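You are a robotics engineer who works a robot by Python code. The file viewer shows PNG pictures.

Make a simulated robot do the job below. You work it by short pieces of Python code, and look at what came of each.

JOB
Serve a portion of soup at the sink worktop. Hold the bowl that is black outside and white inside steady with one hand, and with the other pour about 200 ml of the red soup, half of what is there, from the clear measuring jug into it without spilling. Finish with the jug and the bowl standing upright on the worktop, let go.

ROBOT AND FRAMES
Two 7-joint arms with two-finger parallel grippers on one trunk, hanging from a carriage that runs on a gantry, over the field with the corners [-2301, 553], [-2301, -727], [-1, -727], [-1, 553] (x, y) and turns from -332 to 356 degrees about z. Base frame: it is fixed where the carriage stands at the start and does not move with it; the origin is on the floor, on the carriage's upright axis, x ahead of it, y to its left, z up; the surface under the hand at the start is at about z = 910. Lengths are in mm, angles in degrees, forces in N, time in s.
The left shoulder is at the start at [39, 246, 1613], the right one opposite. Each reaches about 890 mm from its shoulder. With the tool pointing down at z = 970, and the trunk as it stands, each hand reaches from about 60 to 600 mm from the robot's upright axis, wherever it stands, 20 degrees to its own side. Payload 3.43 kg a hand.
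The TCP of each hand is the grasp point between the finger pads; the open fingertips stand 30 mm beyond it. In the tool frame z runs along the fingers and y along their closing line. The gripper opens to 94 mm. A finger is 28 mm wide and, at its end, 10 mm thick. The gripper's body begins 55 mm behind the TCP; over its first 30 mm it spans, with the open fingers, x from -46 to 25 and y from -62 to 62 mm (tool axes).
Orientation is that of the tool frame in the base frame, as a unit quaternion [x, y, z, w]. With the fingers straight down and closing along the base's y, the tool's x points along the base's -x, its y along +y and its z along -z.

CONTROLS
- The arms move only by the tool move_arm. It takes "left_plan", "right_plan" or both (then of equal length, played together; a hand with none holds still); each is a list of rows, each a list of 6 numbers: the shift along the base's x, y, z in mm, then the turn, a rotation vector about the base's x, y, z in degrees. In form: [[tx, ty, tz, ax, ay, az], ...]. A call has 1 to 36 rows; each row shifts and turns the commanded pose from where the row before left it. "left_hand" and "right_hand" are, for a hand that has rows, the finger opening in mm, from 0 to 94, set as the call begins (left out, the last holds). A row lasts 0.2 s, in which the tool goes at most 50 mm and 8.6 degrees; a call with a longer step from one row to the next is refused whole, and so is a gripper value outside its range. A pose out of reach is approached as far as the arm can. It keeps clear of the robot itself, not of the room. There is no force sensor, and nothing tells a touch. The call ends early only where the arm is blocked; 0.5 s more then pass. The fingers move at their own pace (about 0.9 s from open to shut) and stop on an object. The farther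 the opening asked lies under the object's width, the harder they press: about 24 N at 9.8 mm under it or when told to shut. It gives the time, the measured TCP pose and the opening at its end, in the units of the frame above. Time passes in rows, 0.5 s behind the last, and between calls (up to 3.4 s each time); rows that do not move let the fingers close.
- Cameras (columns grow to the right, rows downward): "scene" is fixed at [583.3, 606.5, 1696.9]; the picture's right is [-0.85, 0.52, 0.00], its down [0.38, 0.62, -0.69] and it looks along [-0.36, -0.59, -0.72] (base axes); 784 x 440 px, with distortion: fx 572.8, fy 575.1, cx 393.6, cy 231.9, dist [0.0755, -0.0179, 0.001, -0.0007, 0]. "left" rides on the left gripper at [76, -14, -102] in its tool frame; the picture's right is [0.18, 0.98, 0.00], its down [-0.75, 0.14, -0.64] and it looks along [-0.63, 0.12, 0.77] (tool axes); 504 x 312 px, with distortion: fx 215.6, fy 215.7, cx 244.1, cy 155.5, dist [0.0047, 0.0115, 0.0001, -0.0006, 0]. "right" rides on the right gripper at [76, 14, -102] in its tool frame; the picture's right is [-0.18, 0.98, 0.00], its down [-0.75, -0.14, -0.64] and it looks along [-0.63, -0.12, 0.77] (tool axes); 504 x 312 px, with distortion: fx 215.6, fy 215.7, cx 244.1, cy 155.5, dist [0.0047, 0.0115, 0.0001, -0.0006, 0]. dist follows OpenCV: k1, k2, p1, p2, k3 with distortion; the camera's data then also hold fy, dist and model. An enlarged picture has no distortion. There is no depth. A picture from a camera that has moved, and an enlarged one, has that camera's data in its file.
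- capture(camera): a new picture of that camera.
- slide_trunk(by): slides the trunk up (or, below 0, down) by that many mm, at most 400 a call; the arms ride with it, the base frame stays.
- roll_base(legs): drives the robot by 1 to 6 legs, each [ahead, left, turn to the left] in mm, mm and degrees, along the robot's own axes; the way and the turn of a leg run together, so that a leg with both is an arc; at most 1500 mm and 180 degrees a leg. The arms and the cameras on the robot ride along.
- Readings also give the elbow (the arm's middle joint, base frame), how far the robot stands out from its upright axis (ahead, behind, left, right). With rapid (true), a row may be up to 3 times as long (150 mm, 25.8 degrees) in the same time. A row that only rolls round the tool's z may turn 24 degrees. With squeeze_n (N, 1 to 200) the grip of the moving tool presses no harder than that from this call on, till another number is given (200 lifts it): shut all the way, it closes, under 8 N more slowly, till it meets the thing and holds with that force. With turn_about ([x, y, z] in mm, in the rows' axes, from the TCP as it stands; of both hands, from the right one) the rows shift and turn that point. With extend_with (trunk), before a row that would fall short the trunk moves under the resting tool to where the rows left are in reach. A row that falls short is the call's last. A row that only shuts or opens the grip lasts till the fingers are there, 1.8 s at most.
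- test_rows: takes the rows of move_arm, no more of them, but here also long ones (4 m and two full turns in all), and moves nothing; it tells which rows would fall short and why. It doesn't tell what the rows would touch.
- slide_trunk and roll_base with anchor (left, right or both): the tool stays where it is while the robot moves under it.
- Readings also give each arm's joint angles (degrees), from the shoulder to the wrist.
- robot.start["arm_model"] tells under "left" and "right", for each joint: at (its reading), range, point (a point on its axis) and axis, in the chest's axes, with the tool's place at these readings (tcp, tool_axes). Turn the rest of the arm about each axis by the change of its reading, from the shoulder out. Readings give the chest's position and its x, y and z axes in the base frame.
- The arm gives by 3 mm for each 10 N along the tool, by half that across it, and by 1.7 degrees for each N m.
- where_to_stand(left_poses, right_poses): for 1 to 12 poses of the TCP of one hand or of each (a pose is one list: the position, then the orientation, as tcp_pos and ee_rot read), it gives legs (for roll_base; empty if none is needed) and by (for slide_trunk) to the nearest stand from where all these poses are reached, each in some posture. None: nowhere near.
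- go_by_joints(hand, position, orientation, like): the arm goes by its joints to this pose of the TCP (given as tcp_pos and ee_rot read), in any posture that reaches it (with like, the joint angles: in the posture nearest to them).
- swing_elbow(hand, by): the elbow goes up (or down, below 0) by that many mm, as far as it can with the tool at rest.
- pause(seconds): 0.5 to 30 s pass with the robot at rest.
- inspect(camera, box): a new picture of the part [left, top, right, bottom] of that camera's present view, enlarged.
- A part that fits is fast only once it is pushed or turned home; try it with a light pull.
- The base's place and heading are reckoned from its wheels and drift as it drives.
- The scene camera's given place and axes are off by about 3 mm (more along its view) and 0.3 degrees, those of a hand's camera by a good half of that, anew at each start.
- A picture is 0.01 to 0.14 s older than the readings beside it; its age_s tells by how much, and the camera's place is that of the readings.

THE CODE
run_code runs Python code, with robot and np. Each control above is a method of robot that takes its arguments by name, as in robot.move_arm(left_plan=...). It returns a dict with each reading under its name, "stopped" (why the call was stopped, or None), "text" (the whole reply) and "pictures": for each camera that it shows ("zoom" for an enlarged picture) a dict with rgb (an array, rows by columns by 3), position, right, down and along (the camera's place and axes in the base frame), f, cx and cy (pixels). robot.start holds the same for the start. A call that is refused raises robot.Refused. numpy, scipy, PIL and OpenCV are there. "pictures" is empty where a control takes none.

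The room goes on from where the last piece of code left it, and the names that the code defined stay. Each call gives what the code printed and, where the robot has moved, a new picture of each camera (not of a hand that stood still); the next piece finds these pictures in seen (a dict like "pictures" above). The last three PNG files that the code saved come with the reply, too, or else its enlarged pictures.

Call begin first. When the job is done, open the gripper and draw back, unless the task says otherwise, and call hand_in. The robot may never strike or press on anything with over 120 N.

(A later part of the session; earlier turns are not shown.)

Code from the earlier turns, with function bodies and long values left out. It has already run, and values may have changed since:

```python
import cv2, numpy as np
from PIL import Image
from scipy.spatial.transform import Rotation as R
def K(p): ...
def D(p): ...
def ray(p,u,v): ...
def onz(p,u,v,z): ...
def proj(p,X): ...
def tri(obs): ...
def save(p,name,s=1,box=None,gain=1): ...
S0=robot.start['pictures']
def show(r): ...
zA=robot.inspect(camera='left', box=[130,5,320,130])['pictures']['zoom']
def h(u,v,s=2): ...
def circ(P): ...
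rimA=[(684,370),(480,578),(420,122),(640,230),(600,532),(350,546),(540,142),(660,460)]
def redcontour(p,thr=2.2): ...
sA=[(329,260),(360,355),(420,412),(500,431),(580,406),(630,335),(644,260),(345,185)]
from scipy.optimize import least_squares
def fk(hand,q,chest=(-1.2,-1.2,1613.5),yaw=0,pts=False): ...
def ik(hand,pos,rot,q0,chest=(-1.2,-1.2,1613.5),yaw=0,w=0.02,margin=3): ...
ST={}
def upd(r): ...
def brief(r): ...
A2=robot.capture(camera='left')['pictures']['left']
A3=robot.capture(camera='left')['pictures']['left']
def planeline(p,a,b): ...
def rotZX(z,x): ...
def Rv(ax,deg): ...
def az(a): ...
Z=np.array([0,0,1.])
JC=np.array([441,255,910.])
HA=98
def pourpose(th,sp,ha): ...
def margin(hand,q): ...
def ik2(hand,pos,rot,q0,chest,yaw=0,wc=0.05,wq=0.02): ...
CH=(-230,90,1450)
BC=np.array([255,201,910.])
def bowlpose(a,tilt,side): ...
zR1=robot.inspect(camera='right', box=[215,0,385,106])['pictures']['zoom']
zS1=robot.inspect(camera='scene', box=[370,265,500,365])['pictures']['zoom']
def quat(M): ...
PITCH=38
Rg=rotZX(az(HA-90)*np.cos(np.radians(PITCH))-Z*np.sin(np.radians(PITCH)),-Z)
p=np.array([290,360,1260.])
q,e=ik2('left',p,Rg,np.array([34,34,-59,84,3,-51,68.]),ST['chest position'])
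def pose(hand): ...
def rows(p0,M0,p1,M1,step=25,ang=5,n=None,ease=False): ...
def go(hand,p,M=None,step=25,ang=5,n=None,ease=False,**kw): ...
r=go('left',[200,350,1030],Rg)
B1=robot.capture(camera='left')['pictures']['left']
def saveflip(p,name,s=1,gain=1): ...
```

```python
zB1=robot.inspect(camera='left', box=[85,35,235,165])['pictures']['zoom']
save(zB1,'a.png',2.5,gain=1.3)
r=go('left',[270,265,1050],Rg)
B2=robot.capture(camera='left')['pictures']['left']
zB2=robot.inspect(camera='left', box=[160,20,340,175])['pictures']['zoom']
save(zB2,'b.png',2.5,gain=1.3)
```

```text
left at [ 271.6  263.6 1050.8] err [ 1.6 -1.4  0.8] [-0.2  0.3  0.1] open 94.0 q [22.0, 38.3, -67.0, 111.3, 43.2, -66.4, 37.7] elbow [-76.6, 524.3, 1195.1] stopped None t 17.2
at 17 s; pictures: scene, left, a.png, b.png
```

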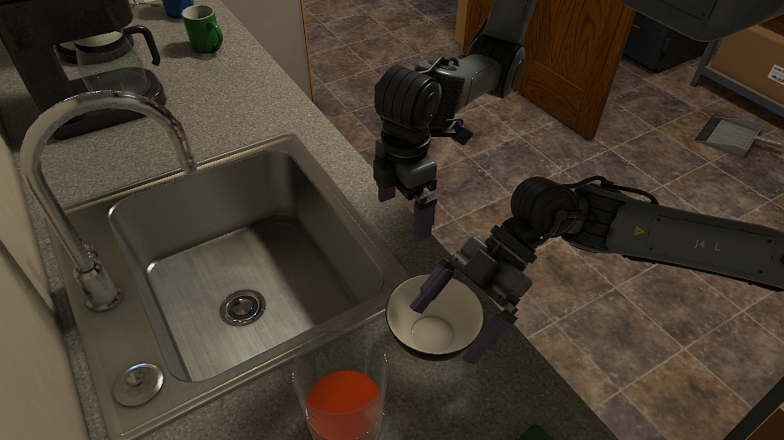

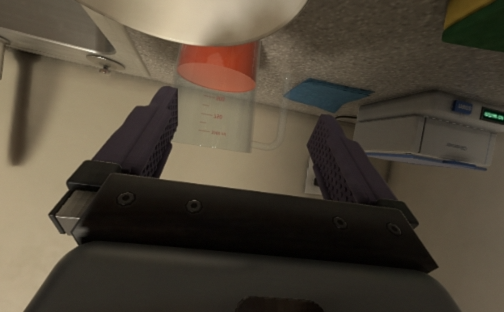

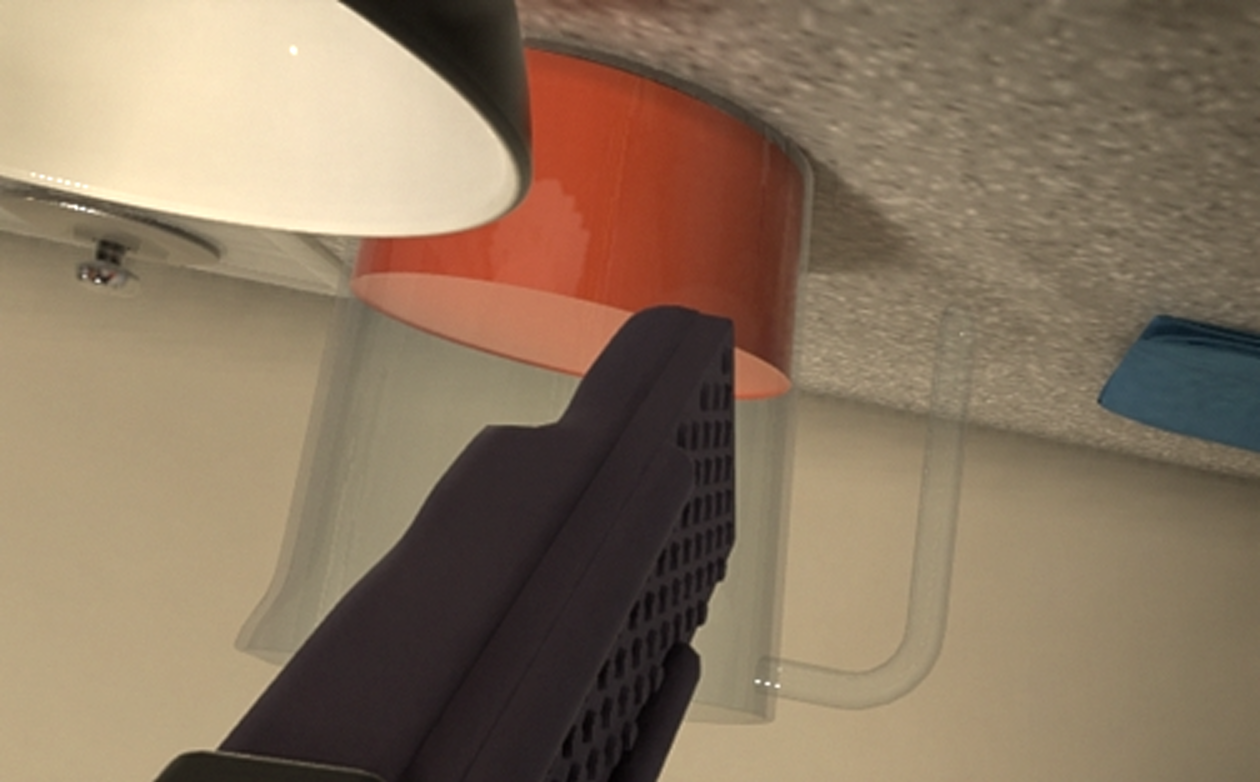

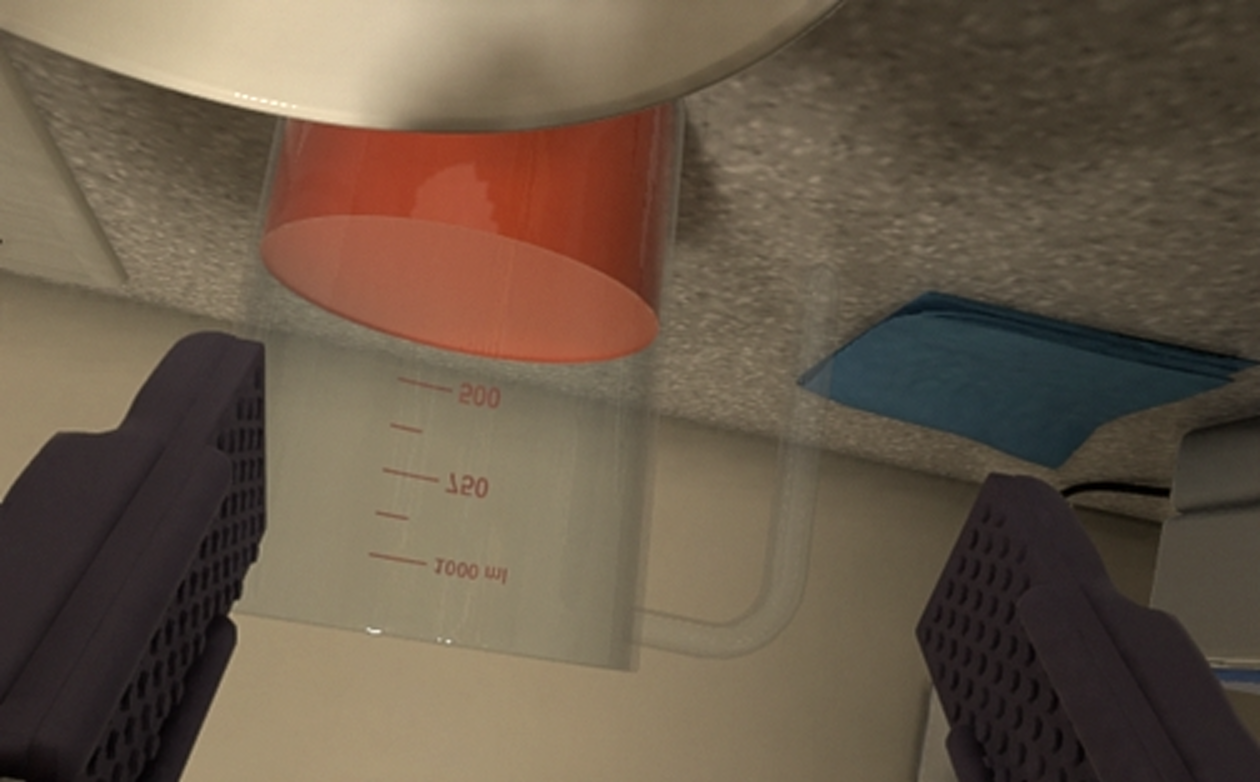

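```python
def rect(p,O,U,V,ur,vr,s=5,gain=1.3,grid=10,name=None,lines=()):
    us=np.arange(ur[0],ur[1],1/s);vs=np.arange(vr[1],vr[0],-1/s)
    uu,vv=np.meshgrid(us,vs)
    X=O+uu.reshape(-1,1)*U+vv.reshape(-1,1)*V-np.array(p['position'])
    c=X@np.array([p['right'],p['down'],p['along']]).T
    x=c[:,0]/c[:,2];y=c[:,1]/c[:,2];k=D(p);r2=x*x+y*y;f=1+k[0]*r2+k[1]*r2*r2
    xd=x*f+2*k[2]*x*y+k[3]*(r2+2*x*x);yd=y*f+k[2]*(r2+2*y*y)+2*k[3]*x*y
    mx=(xd*p['f']+p['cx']).reshape(uu.shape).astype(np.float32);my=(yd*p.get('fy',p['f'])+p['cy']).reshape(uu.shape).astype(np.float32)
    im=cv2.remap(p['rgb'],mx,my,cv2.INTER_CUBIC)
    im=np.clip(im.astype(float)*gain,0,255).astype(np.uint8).copy()
    ov=im.copy()
    if grid:
        for u in range(int(np.ceil(ur[0]/grid))*grid,int(ur[1]),grid):
            a=int((u-ur[0])*s);cv2.line(ov,(a,0),(a,im.shape[0]),(0,0,255),1);cv2.putText(im,str(u),(a+2,12),0,0.38,(0,255,255),1)
        for v in range(int(np.ceil(vr[0]/grid))*grid,int(vr[1]),grid):
            a=int((vr[1]-v)*s);cv2.line(ov,(0,a),(im.shape[1],a),(0,0,255),1);cv2.putText(im,str(v),(2,a-2),0,0.38,(0,255,255),1)
        im=cv2.addWeighted(im,0.75,ov,0.25,0)
    for L in lines:
        L=np.array(L,float);pts=np.c_[(L[:,0]-ur[0])*s,(vr[1]-L[:,1])*s]
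        cv2.polylines(im,[pts.round().astype(np.int32)],False,(0,255,0),1)
    if name: Image.fromarray(im).save(name)
    return im
print('corner',tri([(zB1,*h(775,718,2.5)),(zB2,*h(637,671,2.5))]))
print('junction',tri([(zB1,*h(780,678,2.5)),(zB2,*h(640,627,2.5))]))
print('tip',tri([(zB1,*h(958,306,2.5)),(zB2,*h(822,264,2.5))]))
rect(zB1,JC,az(HA),Z,(-90,120),(-15,165),name='a.png');rect(zB2,JC,az(HA),Z,(-90,120),(-15,165),name='b.png');
```

```text
corner (array([ 428.11082895,  314.29217585, 1054.08810084]), [np.float64(0.3826240903195886), np.float64(0.3826240903191432)])
junction (array([ 430.02139458,  313.98636849, 1042.88849263]), [np.float64(0.31044175344849395), np.float64(0.310441753448427)])
tip (array([417.71038037, 345.13334454, 940.92295562]), [np.float64(0.3591073014656126), np.float64(0.3591073014655827)])
at 17 s; pictures: a.png, b.png
```

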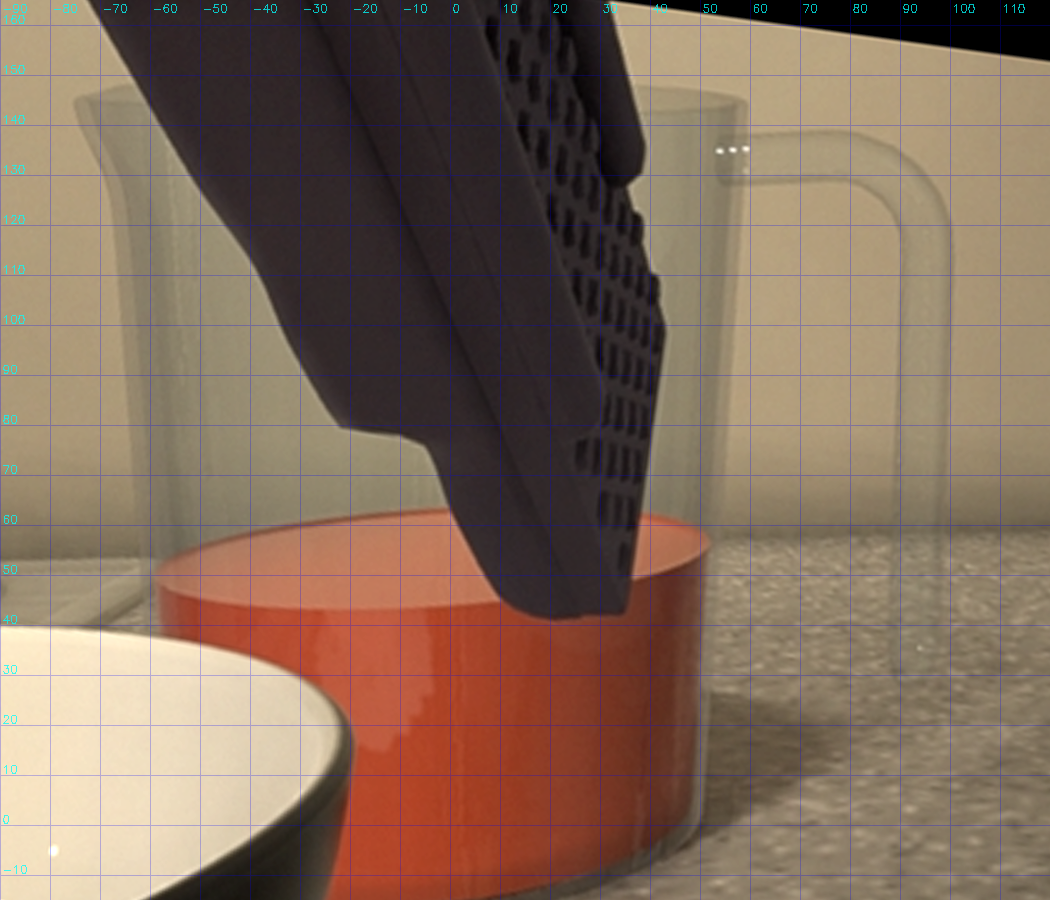

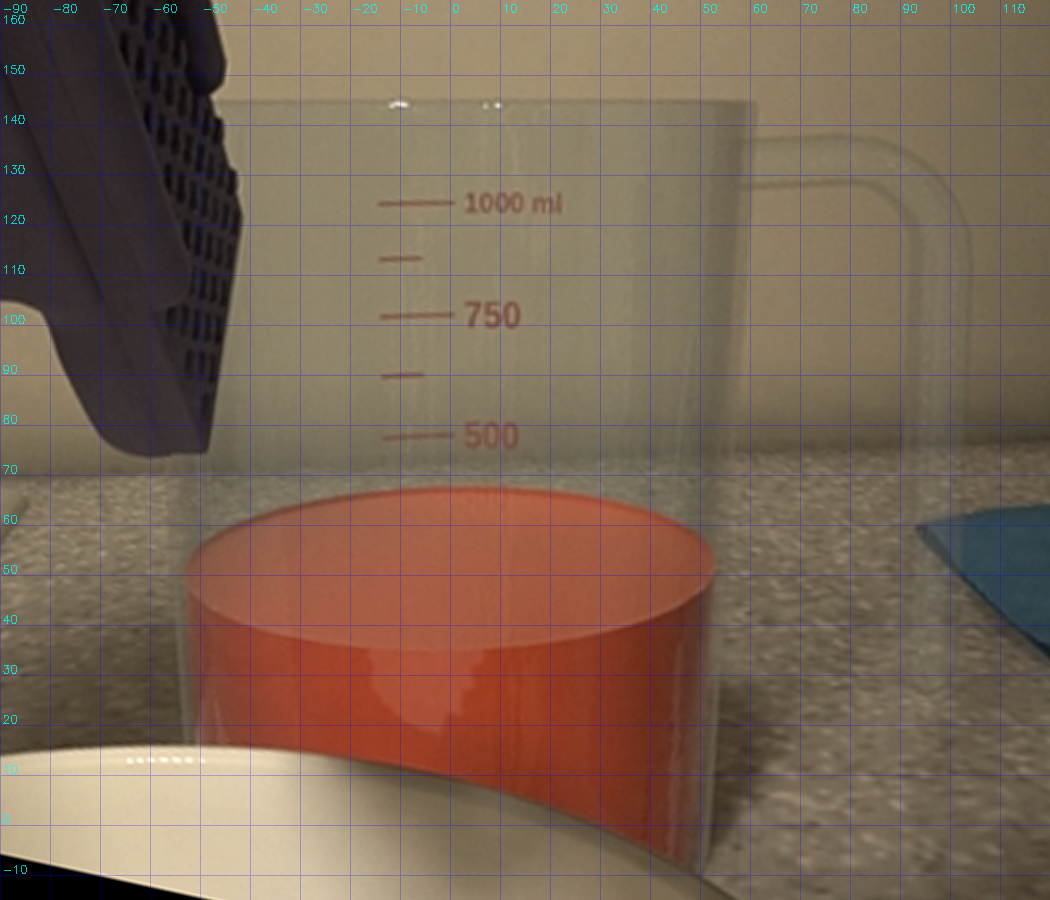

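```python
r=go('left',[300,322,1050],Rg)
r=go('left',[330,326,1020],Rg)
B3=robot.capture(camera='left')['pictures']['left']
zB3=robot.inspect(camera='left', box=[40,15,290,200])['pictures']['zoom']
save(zB3,'a.png',2.5,gain=1.3)
```

```text
left at [ 299.8  322.6 1048.4] err [-0.2  0.6 -1.6] [ 0.1 -0.1 -0. ] open 94.0 q [13.7, 41.8, -48.8, 109.9, 20.4, -60.2, 48.4] elbow [-110.7, 542.7, 1199.7] stopped None t 18.2
left at [ 330.4  326.3 1019.9] err [ 0.4  0.3 -0.1] [ 0.  -0.1  0.1] open 94.0 q [16.0, 38.2, -48.5, 100.9, 16.6, -55.2, 50.4] elbow [-95.8, 526.5, 1190.2] stopped None t 19.1
at 19 s; pictures: scene, left, a.png
```

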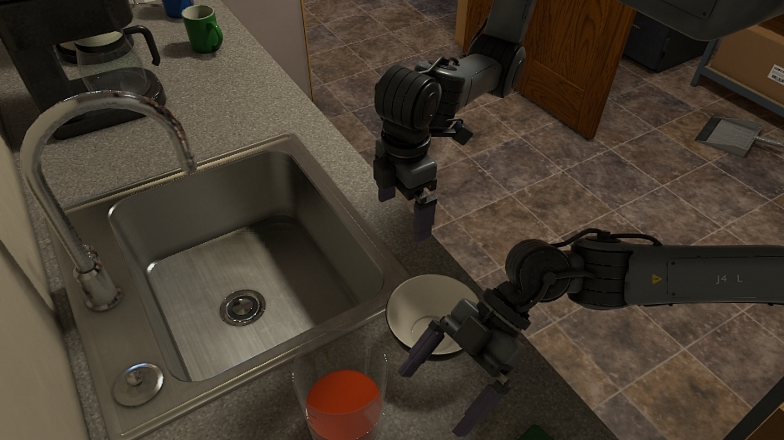

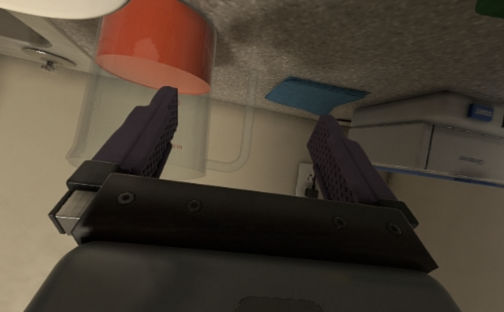

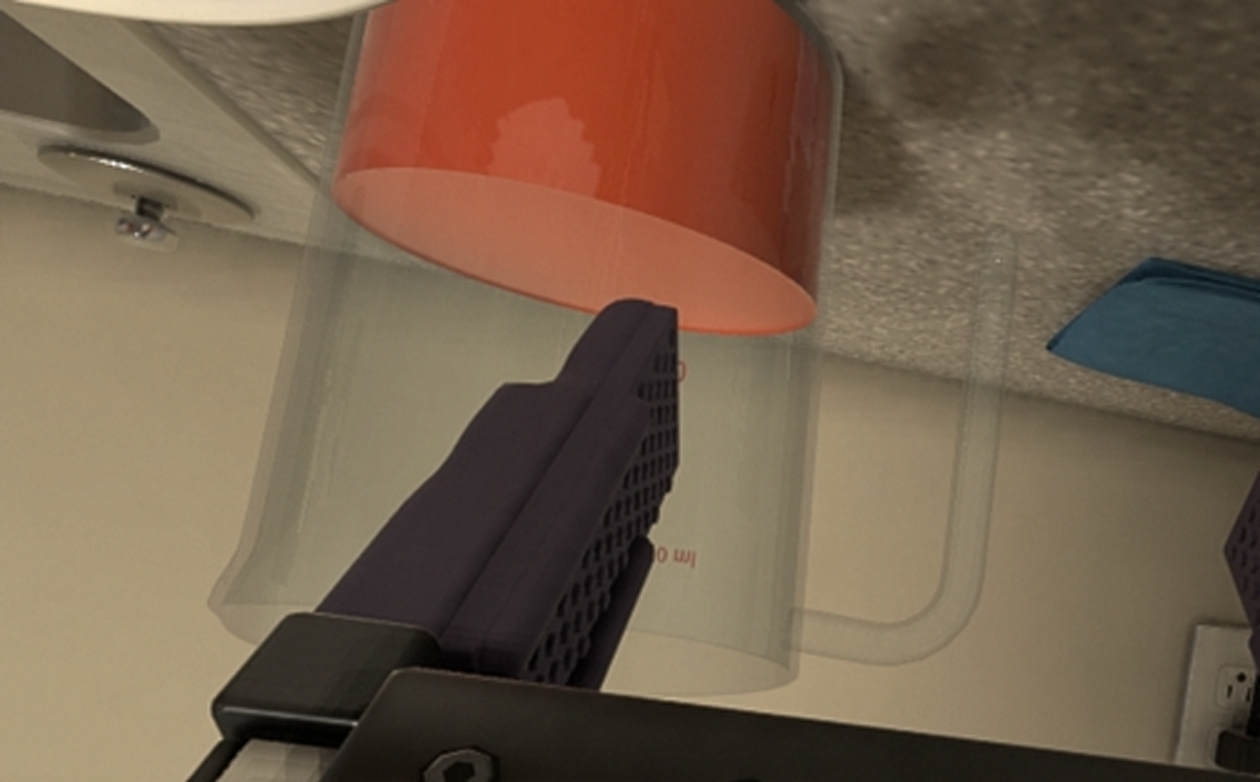

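```python
def ptdist(p,pts2,curve3):
    c=proj(p,curve3);a=c[:-1];b=c[1:];out=[]
    for u in pts2:
        t=np.clip(((u-a)*(b-a)).sum(1)/((b-a)**2).sum(1),0,1)
        out.append(np.min(np.linalg.norm(a+t[:,None]*(b-a)-u,axis=1)))
    return np.array(out)
TH=np.linspace(0,2*np.pi,181)
def circle3(x,y,z,r): return np.c_[x+r*np.cos(TH),y+r*np.sin(TH),np.full_like(TH,z)]
def fitcircle(obs,x0):
    f=lambda x:np.concatenate([ptdist(p,np.array([h(u,v,s) for u,v in pts]),circle3(*x)) for p,s,pts in obs])
    s=least_squares(f,x0,diff_step=1e-5);return s.x.round(1),np.sqrt(np.mean(s.fun**2)).round(2)
o3=(zB3,2.5,[(333,186),(400,168),(500,176),(600,197),(700,230),(780,273),(816,315),(750,334),(560,303),(450,267),(370,222)])
o2=(zB2,2.5,[(262,250),(300,222),(380,215),(500,233),(600,272),(658,325),(620,357),(550,364),(450,352),(350,320),(290,287)])
o1=(zB1,2.5,[(352,285),(420,273),(500,281),(600,303),(790,385),(750,400),(560,372),(450,340),(385,313)])
print('soup',fitcircle([o1,o2,o3],[436,255,965,51]))
print('spout',tri([(zB1,*h(235,645,2.5)),(zB3,*h(208,603,2.5))]))
print('junction',tri([(zB1,*h(780,678,2.5)),(zB2,*h(640,627,2.5)),(zB3,*h(798,628,2.5))]))
print('tip',tri([(zB1,*h(958,306,2.5)),(zB2,*h(822,264,2.5)),(zB3,*h(1000,230,2.5))]))
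print('ml',tri([(zB2,*h(506,577,2.5)),(zB3,*h(694,559,2.5))]))
# same features from the earlier top views (before the roll)
print('soup top',fitcircle([(zA,2,sA),(A2,2,[(469,130),(490,172),(528,190),(570,174),(592,128)]),(A3,2,[(477,35),(492,83),(540,107),(592,85),(620,20)])],[441,255,970,51]))
print('rim top',fitcircle([(zA,2,rimA),(A2,2,[(630,160),(615,112),(610,212)]),(A3,2,[(459,40),(470,105),(520,150)])],[441,255,1055,59]))
for z in (1050,1055,1060): print(z,onz(zA,*h(189,362),z),onz(zA,*h(684,371),z-10),onz(zA,*h(828,345),z-25), onz(A2,*h(538,261),z),onz(A2,*h(552,10),z-10))
```

```text
soup (array([437.2, 255.7, 965.1,  51.3]), np.float64(1.0))
spout (array([ 448.54778168,  181.96567049, 1054.69718471]), [np.float64(0.30054513854254944), np.float64(0.30054513854251796)])
junction (array([ 430.38616106,  313.82887582, 1042.6991365 ]), [np.float64(0.5488615155314743), np.float64(0.2257642926501778), np.float64(0.5533665406233931)])
tip (array([417.56658615, 345.45484248, 940.96146393]), [np.float64(0.382507063116564), np.float64(0.5889147046212689), np.float64(0.6778944081538295)])
ml (array([ 491.0848413 ,  285.38318373, 1031.0688973 ]), [np.float64(0.270099016722711), np.float64(0.27009901672287817)])
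soup top (array([442.1, 255.6, 966.6,  51.1]), np.float64(1.46))
rim top (array([ 442.8,  253.6, 1049.8,   61.2]), np.float64(1.34))
1050 [ 451.10771541  184.05867698 1050.        ] [ 432.90232182  315.67492684 1040.        ] [ 423.33450843  356.70387356 1025.        ] [ 460.59758214  185.28781324 1050.        ] [ 428.68769151  343.04219442 1040.        ]
1055 [ 448.97413282  185.58452313 1055.        ] [ 431.145164    314.94502857 1045.        ] [ 421.81402186  355.35452948 1030.        ] [ 459.35854715  188.38484551 1055.        ] [ 428.02933806  343.37076256 1045.        ]
1060 [ 446.84055023  187.11036928 1060.        ] [ 429.38800618  314.2151303  1050.        ] [ 420.29353528  354.0051854  1035.        ] [ 458.11951216  191.48187778 1060.        ] [ 427.3709846   343.69933071 1050.        ]
at 19 s; pictures: none, as the robot has not moved
```

```python
JC=np.array([437.2,255.7,910.]);HA=97.5
rect(zB3,JC,az(HA),Z,(-90,120),(-15,165),name='a.png')
# scale marks on the far wall
def oncone(p,u,v,rf,far=True):
    d=ray(p,u,v);o=p['position'];hh=80
    for _ in range(6):
        rr=rf(hh);a=d[:2]@d[:2];oc=(o-JC)[:2];b=oc@d[:2];c=oc@oc-rr*rr
        t=(-b+(1 if far else -1)*np.sqrt(b*b-a*c))/a;hh=(o+t*d)[2]-910
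    return o+t*d-JC
rin=lambda hh:51.3+0.069*(hh-55)
for nm,(u,v) in {500:(450,390),625:(420,431),750:(437,480),875:(407,518),1000:(425,563)}.items():
    X=oncone(zB2,*h(u,v,2.5),lambda hh:rin(hh)+2);hh=X[2]
    print(nm,X.round(1),'vol from 55 up',np.pi*(hh-55)*(51.3**2+51.3*rin(hh)+rin(hh)**2)/3/1000)
gx,gy,gz=np.meshgrid(np.arange(-60,60,1.)+.5,np.arange(-60,60,1.)+.5,np.arange(3,145,1.)+.5)
m=np.hypot(gx,gy)<rin(gz);GX,GZ=gx[m],gz[m]
def held(th,lip=(72,144.5)):
    t=np.radians(th);return np.sum(GZ*np.cos(t)-GX*np.sin(t)<lip[1]*np.cos(t)-lip[0]*np.sin(t))/1000
print('now',np.sum(GZ<55)/1000)
for th in range(46,80,2): print(th,round(held(th)),round(held(th,(58,144.5))),round(held(th,(62,125))))
```

```text
500 [54.   3.9 66.9] vol from 55 up 100.12541340738828
625 [55.  -3.3 81. ] vol from 55 up 222.62051928677988
750 [55.9  4.1 94.8] vol from 55 up 347.19124527778445
875 [ 56.9  -3.3 108. ] vol from 55 up 470.62486435241993
1000 [ 57.7   4.3 120.9] vol from 55 up 594.7371980910323
now 400.64
46 543 672 465
48 500 635 428
50 453 596 390
52 404 555 352
54 357 511 315
56 311 465 280
58 267 419 246
60 226 375 215
62 188 332 185
64 152 291 156
66 120 252 130
68 91 215 106
70 65 179 83
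72 43 146 63
74 25 116 45
76 11 87 30
78 3 62 17
at 19 s; pictures: a.png
```

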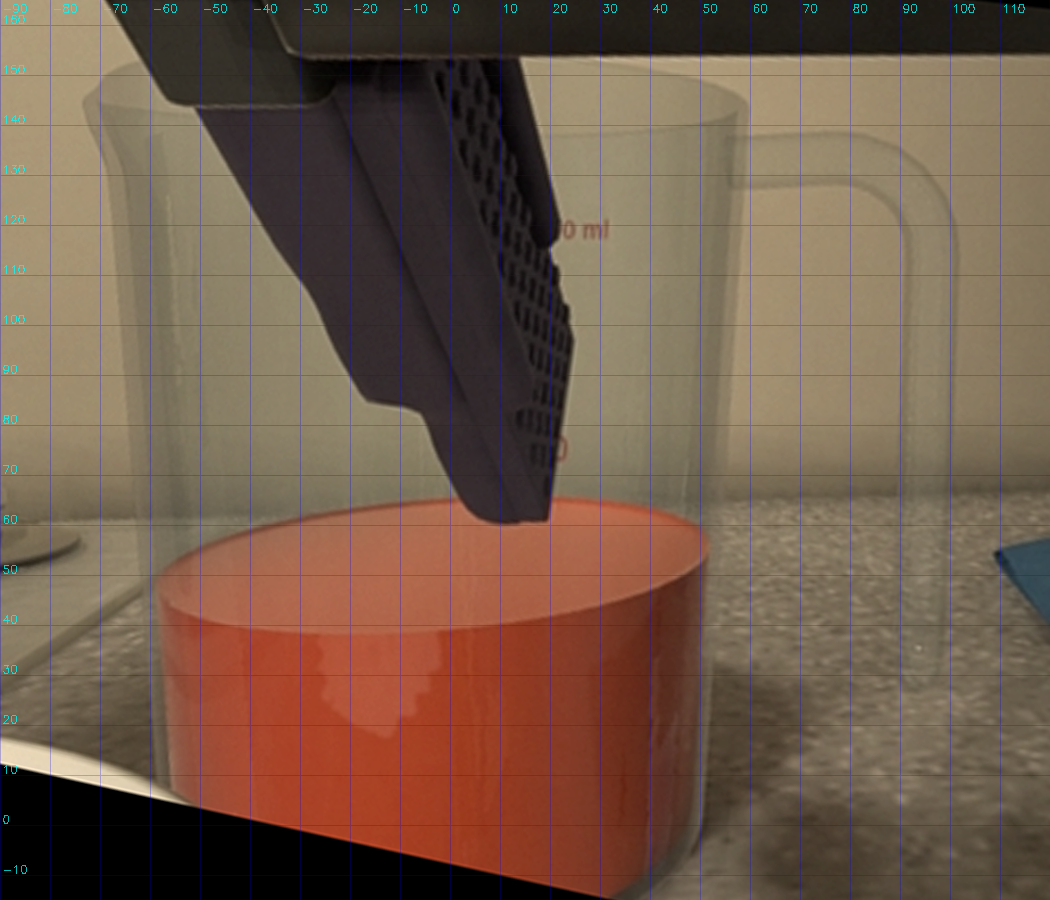

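```python
def totool(p,hand,u,v,z):
    P,M=pose(hand);o=M.T@(p['position']-P);d=M.T@ray(p,u,v);return o+d*(z-o[2])/d[2]
for nm,(u,v,z) in dict(plateL=(330,520,-55),plateR=(1195,625,-55),plateLb=(218,695,-70),plateRb=(1312,800,-70),tipL=(531,263,30),tipL2=(533,375,30),tipR=(965,345,30),tipR2=(921,437,30)).items():
    print(nm,totool(B3,'left',*h(u,v,3),z).round(1))
r=upd(robot.move_arm(left_plan=[[0]*6],left_hand=26));print(r['left_opening'])
zz=robot.inspect(camera='scene', box=[380,250,580,420])['pictures']['zoom']
save(zz,'a.png',1.5,gain=2.2)
```

```text
plateL [ 22.6 -48.2 -55. ]
plateR [ 23.3  52.4 -55. ]
plateLb [ 13.  -53.1 -70. ]
plateRb [ 12.9  65.  -70. ]
tipL [ 15.6 -47.7  30. ]
tipL2 [-12.7 -47.6  30. ]
tipR [14.2 51.2 30. ]
tipR2 [-13.1  51.   30. ]
26.0
at 21 s; pictures: scene, left, a.png
```

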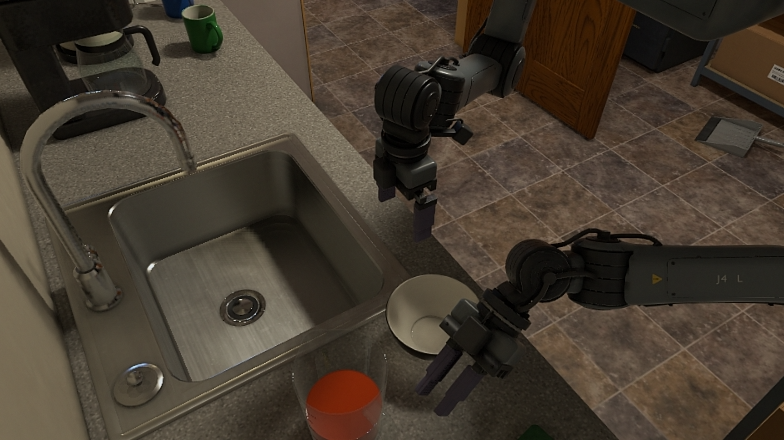

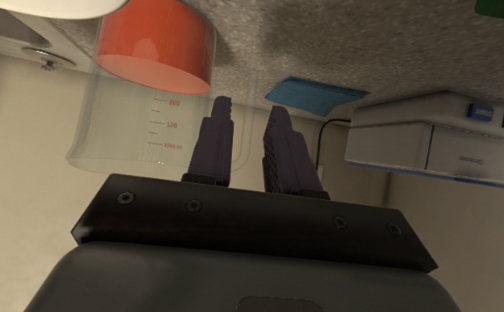

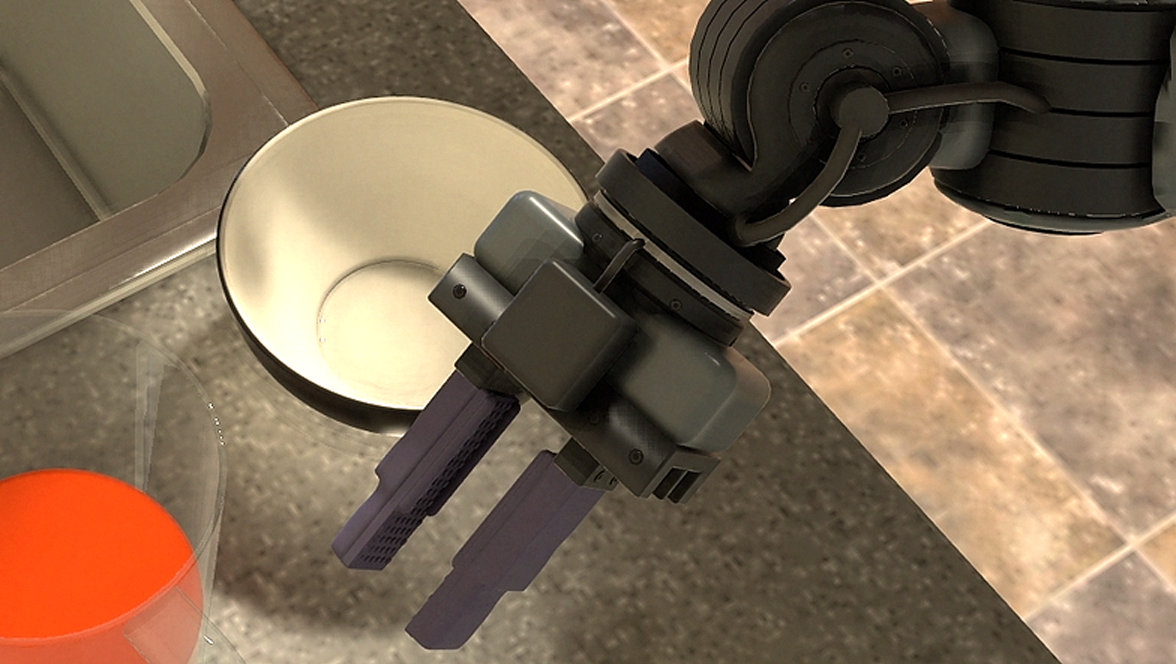

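```python
B3c=seen['left']
r=go('left',[290,326,1060],Rg)
r=go('left',[105,260,1060],Rg)
r=go('left',[100,225,985],Rg,left_hand=94)
B4=robot.capture(camera='left')['pictures']['left']
zB4=robot.inspect(camera='left', box=[150,40,350,165])['pictures']['zoom']
save(zB4,'a.png',2.5,gain=1.5)
```

```text
left at [ 288.3  324.3 1060.8] err [-1.7 -1.7  0.8] [-0.  -0.1 -0.1] open 26.0 q [12.8, 43.8, -48.7, 113.4, 21.1, -61.9, 48.3] elbow [-117.6, 551.4, 1201.9] stopped None t 21.5
left at [ 107.5  260.8 1059.9] err [ 2.5  0.8 -0.1] [-0.1  0.   0.1] open 26.0 q [-8.9, 29.1, -62.3, 131.1, 83.7, -45.1, -13.2] elbow [-226.8, 476.5, 1145.7] stopped None t 23.5
left at [ 99.2 224.1 986.5] err [-0.8 -0.9  1.5] [0.1 0.2 0.4] open 94.1 q [-16.6, 20.9, -56.2, 116.7, 68.1, -35.7, -1.9] elbow [-270.8, 433.9, 1137.5] stopped None t 24.8
at 25 s; pictures: scene, left, a.png
```

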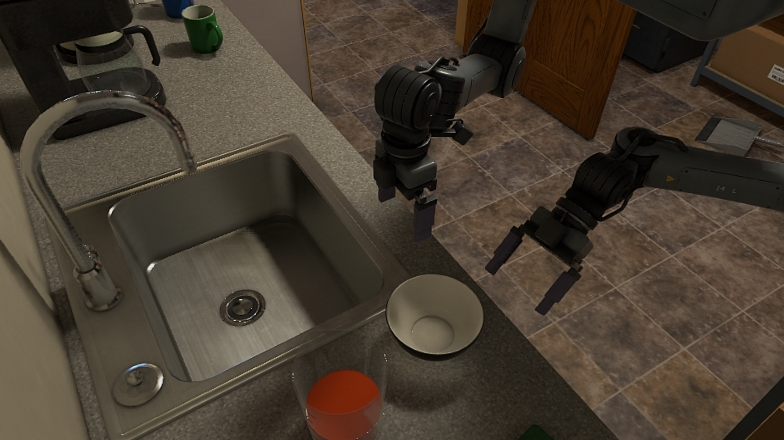

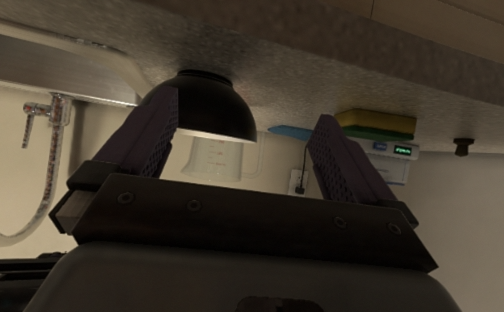

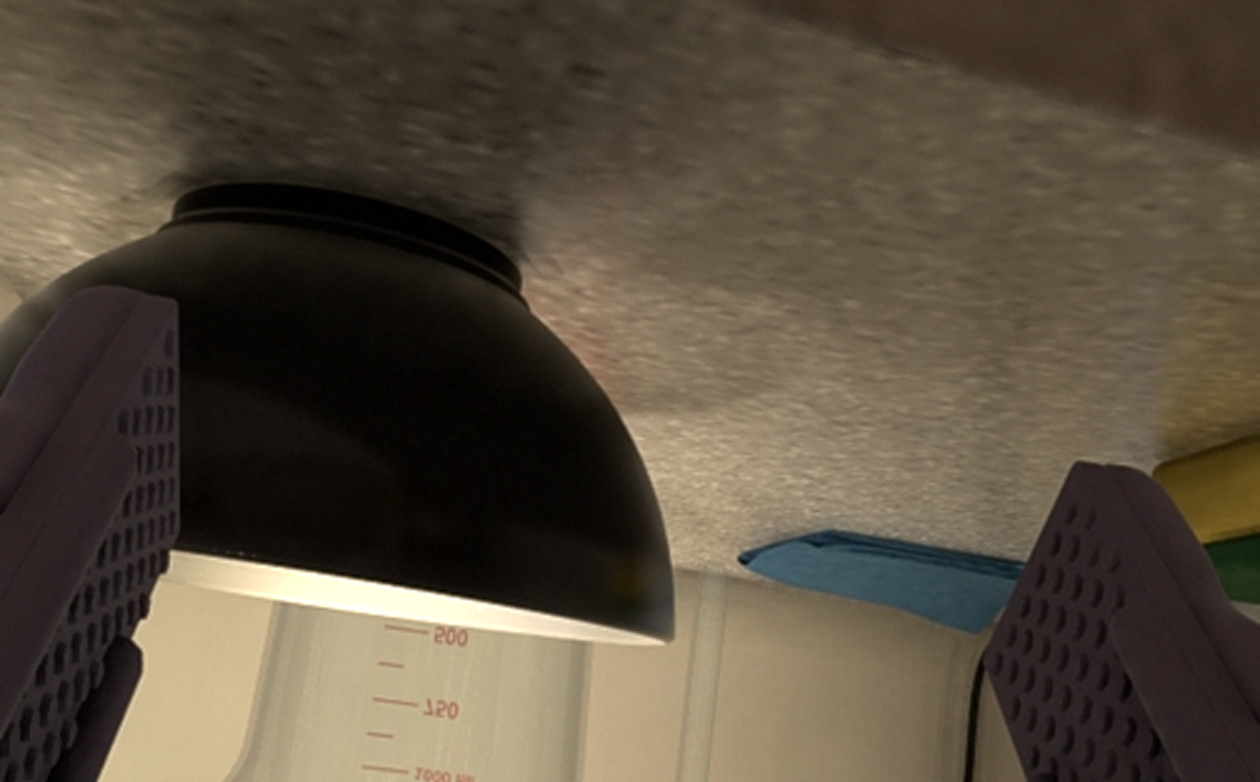

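```python
oR=(zR1,2,[(206,290),(222,190),(265,92),(345,0),(722,0),(770,100),(784,200),(765,320),(700,425),(625,491),(540,536),(450,552),(350,531),(270,471),(220,382)])
oL2=(zB2,2.5,[(0,35),(150,85),(300,119),(450,133),(600,123),(750,73),(848,0)])
oL4=(zB4,2.5,[(676,638),(500,630),(300,603),(300,561),(500,599)])
oS=(zS1,1.5,[(256,320),(295,190),(430,85),(570,61),(750,100),(880,225),(917,345),(850,505),(720,575),(590,595),(450,570),(300,450)])
print(fitcircle([oR,oL2,oL4],[252,201,978,74]), fitcircle([oL2,oL4],[252,201,978,74]),fitcircle([oR,oS],[252,201,978,74]))
bx,by,bz,br=fitcircle([oR,oL2,oL4],[252,201,978,74])[0]
BC=np.array([bx,by,910.])
for z in (975,978,981): print(z,circ([onz(zR1,*h(*p),z) for p in oR[2]]),circ([onz(zS1,*h(*p,1.5),z) for p in oS[2]]))
# silhouette -> profile
sil=[(521,275),(528,308),(570,350),(605,398),(635,450),(657,505),(669,560),(675,615),(676,636)]
prof=[]
for u,v in sil:
    d=ray(zB4,*h(u,v,2.5));o=zB4['position']-BC;t=-(o[:2]@d[:2])/(d[:2]@d[:2]);X=o+t*d
    prof.append((np.hypot(*X[:2]),X[2]))
prof=np.array(prof);print(prof.round(1));print(np.degrees(np.arctan2(np.diff(prof[:,0]),np.diff(prof[:,1]))).round())
oB=(zR1,2,[(336,245),(365,150),(465,96),(545,130),(571,205),(535,305),(435,354),(360,320)])
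oBs=(zS1,1.5,[(430,455),(470,372),(565,341),(665,372),(718,465),(680,545)])
print('floor',fitcircle([oB],[252,201,920,32]))
for z in (915,920,925): print(z,circ([onz(zR1,*h(*p),z) for p in oB[2]]),circ([onz(zS1,*h(*p,1.5),z) for p in oBs[2]]))
d=BC-zB4['position'];d[2]=0;d/=np.linalg.norm(d)
rect(zB4,BC,np.cross(Z,d),Z,(-60,90),(-15,85),s=7,gain=2,name='a.png');
```

```text
(array([253.6, 201.5, 977.6,  74.8]), np.float64(1.8)) (array([249.2, 200.1, 978.1,  77.5]), np.float64(0.76)) (array([256.8, 199. , 977.2,  74.9]), np.float64(4.45))
975 (array([254.5, 201.3]), np.float64(75.0), np.float64(0.48)) (array([257.3, 196.4]), np.float64(75.2), np.float64(0.57))
978 (array([253.7, 200.8]), np.float64(74.4), np.float64(0.48)) (array([258.6, 198.1]), np.float64(74.9), np.float64(0.57))
981 (array([252.9, 200.3]), np.float64(73.8), np.float64(0.47)) (array([260. , 199.8]), np.float64(74.5), np.float64(0.57))
[[36.9 -0.8]
 [39.2  5.6]
 [48.7 12.9]
 [57.  21.7]
 [64.4 31.4]
 [70.3 41.9]
 [74.2 52.4]
 [76.9 63. ]
 [77.7 67.1]]
[20. 52. 43. 37. 29. 20. 14. 11.]
floor (array([ 171.9,  148.3, 1261.4,    6.7]), np.float64(0.43))
915 (array([255. , 201.2]), np.float64(35.1), np.float64(0.25)) (array([256.8, 196.2]), np.float64(34.5), np.float64(0.22))
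920 (array([253.8, 200.5]), np.float64(34.7), np.float64(0.24)) (array([258.9, 198.8]), np.float64(34.2), np.float64(0.22))
925 (array([252.6, 199.7]), np.float64(34.3), np.float64(0.24)) (array([261. , 201.4]), np.float64(34.0), np.float64(0.22))
at 25 s; pictures: a.png
```

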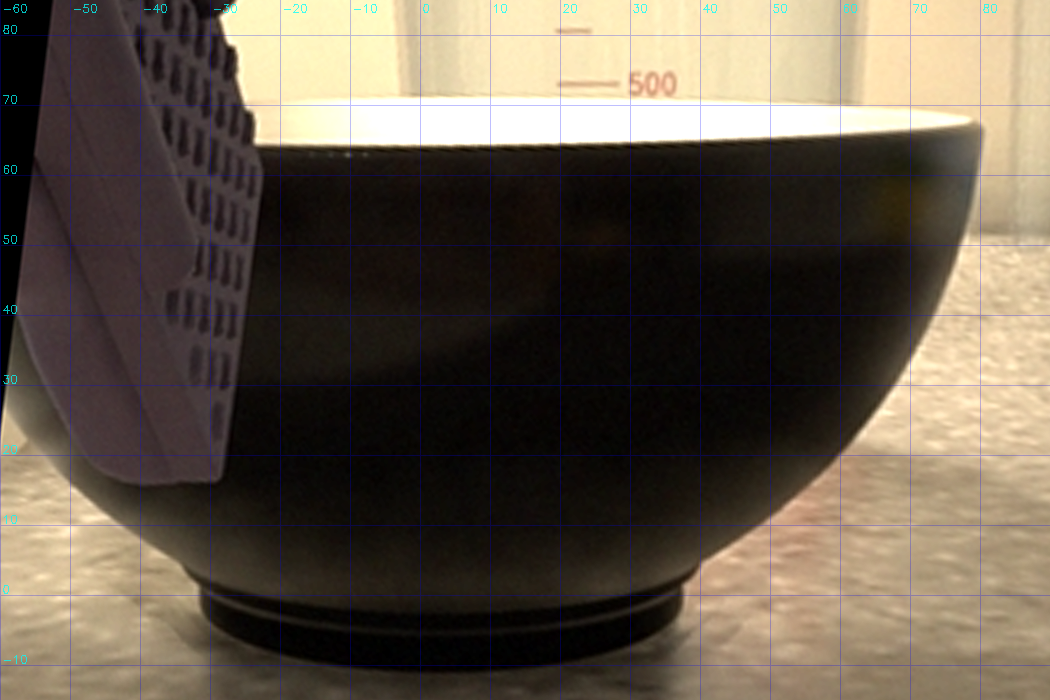

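```python
BC=np.array([253.7,200.3,910.])
r=go('left',[125,300,1045],Rg,left_hand=26)
r=go('left',[200,345,1060],Rg)
r=go('left',[330,335,1050],Rg)
def bowlpose(a,side,tilt=14):
    z=-az(a)*np.sin(np.radians(tilt))-Z*np.cos(np.radians(tilt))
    return BC+az(a)*74.5+Z*77, rotZX(z,az(a+90*side))
def simcam(hand,P,M):
    p=dict(seen[hand]) if hand in seen else dict(S0[hand]);s=-1 if hand=='left' else 1
    p.update(position=P+M@np.array([76,14*s,-102]),right=M@np.array([-0.1834*s,0.983,0]),down=M@np.array([-0.7537,-0.1406*s,-0.6421]),along=M@np.array([-0.6312,-0.1178*s,0.7666]))
    return p
for a,side in ((250,1),(250,-1),(235,1),(235,-1)):
    P,M=bowlpose(a,side);c=simcam('right',P,M)
    print(a,side,'cam',c['position'].round(),'spout,level px',proj(c,[BC+az(42)*20+Z*100,BC+Z*36]).round().tolist())
    p0,M0=pose('right')
    t=robot.test_rows(right_plan=rows(p0,M0,P+Z*80,M,n=1)+[[0,0,-80,0,0,0]])
    print(t['text'])
```

```text
left at [ 127.1  300.9 1043.6] err [ 2.1  0.9 -1.4] [ 0.1  0.3 -0.4] open 25.9 q [-17.1, 33.7, -47.5, 129.5, 62.5, -46.8, 1.4] elbow [-260.6, 502.8, 1165.7] stopped None t 26.2
left at [ 198.2  345.3 1058.7] err [-1.8  0.3 -1.3] [-0.3 -0.1  0.2] open 25.9 q [-10.7, 41.4, -37.1, 125.9, 39.7, -55.9, 24.0] elbow [-218.4, 544.1, 1188.7] stopped None t 27.5
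left at [ 329.9  336.4 1052. ] err [-0.1  1.4  2. ] [-0.3 -0.1  0.2] open 25.9 q [6.2, 29.0, -29.8, 105.5, 15.4, -56.6, 33.3] elbow [-137.3, 484.5, 1154.4] stopped None t 29.1
250 1 cam [ 287.   68. 1083.] spout,level px [[89.0, 156.0], [171.0, 114.0]]
right hand would fall short: row 1, 2 (row 1: the arm would meet the robot's body; short by 66.0 mm and 157.0 degrees; another posture of the arm reaches the last pose; with extend_with the robot looks for a place from which the rows are in reach)
250 -1 cam [ 153.  146. 1089.] spout,level px [[413.0, 133.0], [325.0, 87.0]]
right hand would fall short: row 1, 2 (row 1: the arm would meet the robot's body; short by 37.0 mm and 13.0 degrees; another posture of the arm reaches the last pose; with extend_with the robot looks for a place from which the rows are in reach)
235 1 cam [ 251.   64. 1083.] spout,level px [[92.0, 161.0], [171.0, 114.0]]
right hand would fall short: row 1, 2 (row 1: the arm would meet the robot's body; short by 76.0 mm and 142.0 degrees; another posture of the arm reaches the last pose; with extend_with the robot looks for a place from which the rows are in reach)
235 -1 cam [ 142.  174. 1089.] spout,level px [[419.0, 125.0], [325.0, 87.0]]
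right hand would fall short: row 2 (row 2: the arm would meet the robot's body; short by 69.0 mm and 0.0 degrees; another posture of the arm reaches the last pose; with extend_with the robot looks for a place from which the rows are in reach)
at 29 s; pictures: scene, left
```

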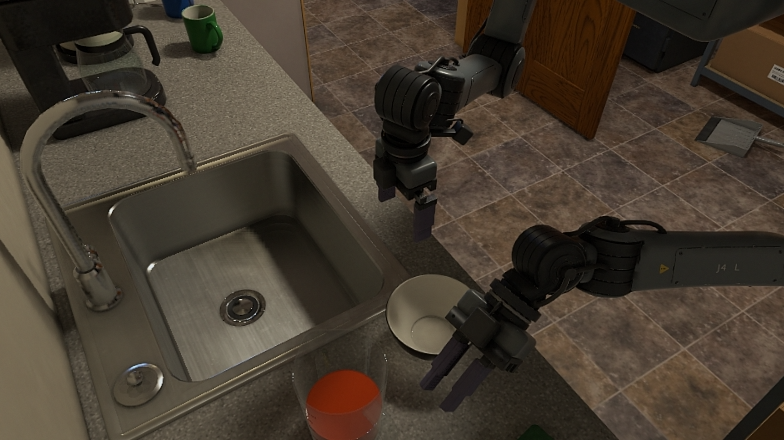

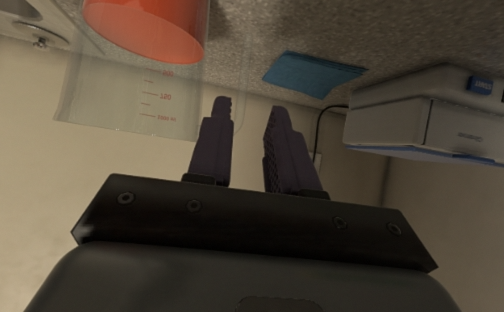

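```python
r=upd(robot.swing_elbow(hand='right',by=80));print(r['right_joint angles'],r['right_elbow'],r['right_tcp_pos'])
Pb,Mb=bowlpose(250,1)
for pp in (Pb,Pb+np.array([0,-60,130])):
    q,e=ik2('right',pp,Mb,np.array([63,17,-94,85,-52,-21,-13.]),ST['chest position']);print(q.round(),e,fk('right',q,ST['chest position'],pts=True)[2][3].round())
print(robot.test_rows(right_plan=[[0,-40,40,0,0,0]])['text'])
```

```text
[17.5, -6.8, -29.2, 96.8, 6.4, -115.5, 24.0] [-71.5, -99.1, 1138.3] [226.1, 63.8, 1077.3]
[  74.   10. -107.   81.  -54.  -12.   -2.] 0.020577571593328833 [ 129. -183. 1353.]
[  95.   21. -110.  102.  -57.   -2.   10.] 0.009083674942536521 [ 131. -250. 1468.]
right hand would fall short: row 1 (row 1: joint 6 at its end (1 is at the shoulder); short by 55.0 mm and 0.0 degrees; another posture of the arm reaches the last pose; with extend_with the robot looks for a place from which the rows are in reach)
at 30 s; pictures: scene
```

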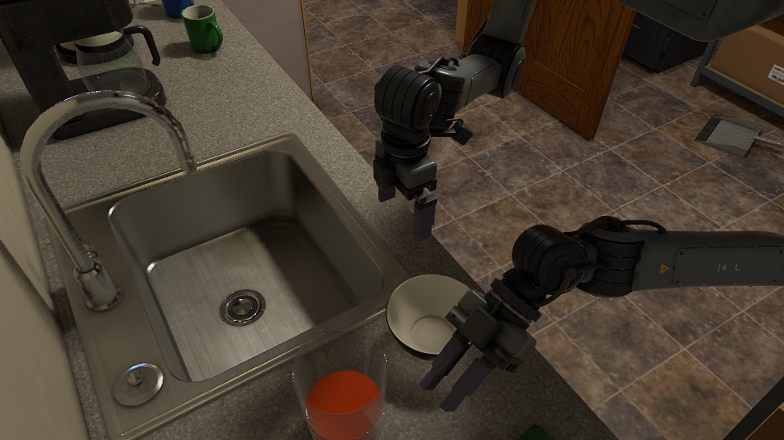

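```python
q0=np.array(ST['right_joint angles'])
pp=Pb+np.array([-10,-80,130])
q1,e=ik2('right',pp,Mb,np.array([70,17,-90,95,-58,-21,-13.]),ST['chest position'],wc=0.02);print(pp,q1.round(),e)
for s in np.linspace(0,1,9):
    p,M,J=fk('right',q0+(q1-q0)*s,ST['chest position'],pts=True)
    print(round(s,2),'tip',(p+30*M[:,2]).round(),'cam',(p+M@[76,14,-102]).round(),'wrist',J[5].round(),'elbow',J[3].round())
```

```text
[ 218.21949932   50.29289975 1117.        ] [ 84.  27. -96. 104. -69.  -9.   5.] 0.010189354568784122
0.0 tip [ 227.   65. 1048.] cam [ 151.   79. 1180.] wrist [ 227.   65. 1268.] elbow [ -69. -101. 1142.]
0.12 tip [ 303.   99. 1105.] cam [ 182.   89. 1197.] wrist [ 218.  101. 1308.] elbow [ -26. -122. 1159.]
0.25 tip [ 345.  149. 1164.] cam [ 210.   99. 1217.] wrist [ 202.  127. 1330.] elbow [  13. -143. 1184.]
0.38 tip [ 351.  202. 1204.] cam [ 232.  110. 1233.] wrist [ 186.  142. 1336.] elbow [  47. -165. 1214.]
0.5 tip [ 332.  242. 1213.] cam [ 248.  117. 1242.] wrist [ 175.  142. 1330.] elbow [  76. -188. 1249.]
0.62 tip [ 301.  251. 1190.] cam [ 258.  113. 1241.] wrist [ 172.  127. 1318.] elbow [  98. -211. 1288.]
0.75 tip [ 271.  221. 1149.] cam [ 266.   92. 1231.] wrist [ 177.   99. 1306.] elbow [ 112. -234. 1330.]
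0.88 tip [ 245.  153. 1109.] cam [ 273.   50. 1219.] wrist [ 189.   58. 1300.] elbow [ 120. -258. 1373.]
1.0 tip [ 221.   57. 1088.] cam [ 277.  -12. 1213.] wrist [ 203.    7. 1301.] elbow [ 119. -281. 1415.]
at 30 s; pictures: none, as the robot has not moved
```

```python
r=go('left',[330,400,1050],Rg)
try:
    r=upd(robot.go_by_joints(hand='right',position=pp.round(1).tolist(),orientation=quat(Mb),like=q1.round(1).tolist()));brief(r)
except robot.Refused as ex: print('refused',ex)
```

```text
left at [ 331.   398.3 1050.6] err [ 1.  -1.7  0.6] [ 0.2 -0.2 -0.4] open 25.9 q [1.1, 31.2, -17.4, 105.3, 0.8, -51.8, 39.0] elbow [-156.0, 504.0, 1160.6] stopped None t 30.6
stopped : None | time_s : 33.8 | left_tcp_pos : [330.7, 398.2, 1050.4] | left_ee_rot : [-0.059, 0.896, 0.031, 0.439] | left_opening : 25.9 | left_joint angles : [1.3, 31.8, -18.4, 104.7, 1.4, -51.3, 39.5] | left_elbow : [-160.1, 506.7, 1164.5] | right_tcp_pos : [217.2, 50.6, 1117.4] | right_ee_rot : [0.978, -0.172, 0.02, -0.119] | right_opening : 94.2 | right_joint angles : [82.0, 26.5, -94.2, 103.1, -69.9, -9.8, 4.0] | right_elbow : [117.7, -278.3, 1414.1] | trunk travel left (down, up) : [-606.0, 175.0] | robot x, y, heading : [-234.5, 90.6, -0.1] | stands out : [599.0, 94.0, 496.0, 433.0] | chest position : [-236.0, 89.8, 1457.7] |
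at 34 s; pictures: scene, right, left
```

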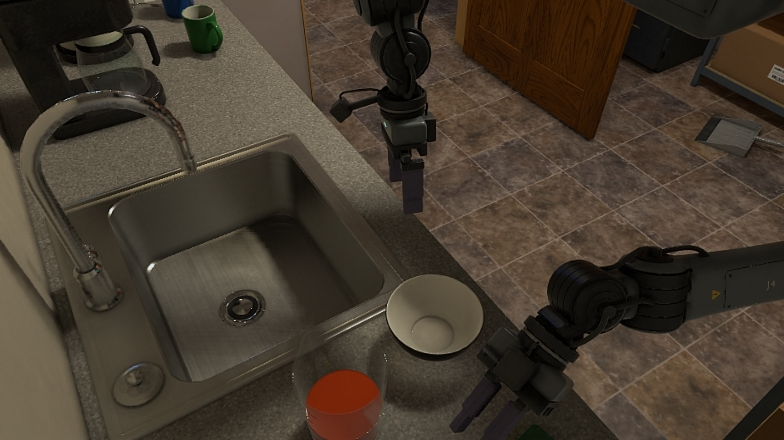

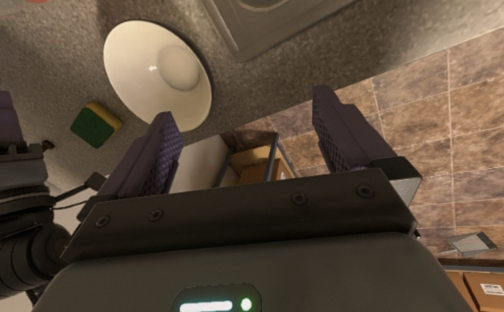

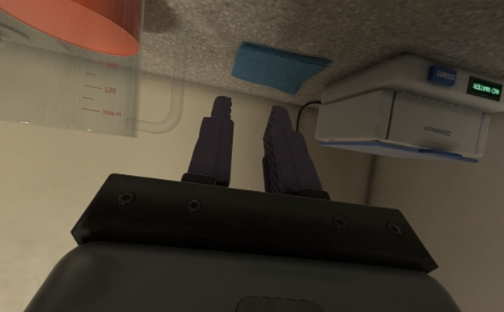

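```python
R3=seen['right']
zR3=robot.inspect(camera='right', box=[70,10,270,140])['pictures']['zoom']
for nm,(u,v,z) in dict(tipL=(171,112,30),tipR=(313,87,30)).items():
    print(nm,totool(R3,'right',u,v,z).round(1))
r=go('right',Pb-Mb[:,2]*45,Mb,step=15,right_hand=24)
R4=robot.capture(camera='right')['pictures']['right']
def overlay(p,curves,name,s=3,gain=1.2,pts=()):
    im=cv2.resize(np.clip(p['rgb'].astype(float)*gain,0,255).astype(np.uint8),None,fx=s,fy=s,interpolation=cv2.INTER_CUBIC)
    for c in curves:
        c=np.array(c,float);c=c[(c-p['position'])@p['along']>15]
        if len(c)==0: continue
        for u in (proj(p,c)+0.5)*s-0.5:
            if np.all(np.abs(u)<1e4): cv2.circle(im,tuple(int(round(a)) for a in u),1,(0,255,0),-1)
    for X in pts:
        u=(proj(p,X)[0]+0.5)*s-0.5;cv2.drawMarker(im,tuple(int(round(a)) for a in u),(0,200,255),cv2.MARKER_CROSS,14,1)
    Image.fromarray(im).save(name)
rimc=circle3(BC[0],BC[1],977.6,74.6)
overlay(zR3,[rimc],'a.png',2)
overlay(R4,[rimc],'b.png',3,pts=[Pb+Mb[:,2]*10]+[pose('right')[0]+pose('right')[1]@[x,y,30] for x in(-14,14) for y in (-12,12)])
```

```text
tipL [ 14.  -48.4  30. ]
tipR [14.  46.2 30. ]
right at [ 225.   118.5 1031.2] err [ 0.5 -1.6  0.5] [-0.1 -0.4 -0.1] open 24.1 q [74.1, 13.6, -98.7, 86.8, -62.0, -15.2, -1.3] elbow [123.9, -209.3, 1360.6] stopped None t 36.5
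at 37 s; pictures: scene, right, a.png, b.png
```

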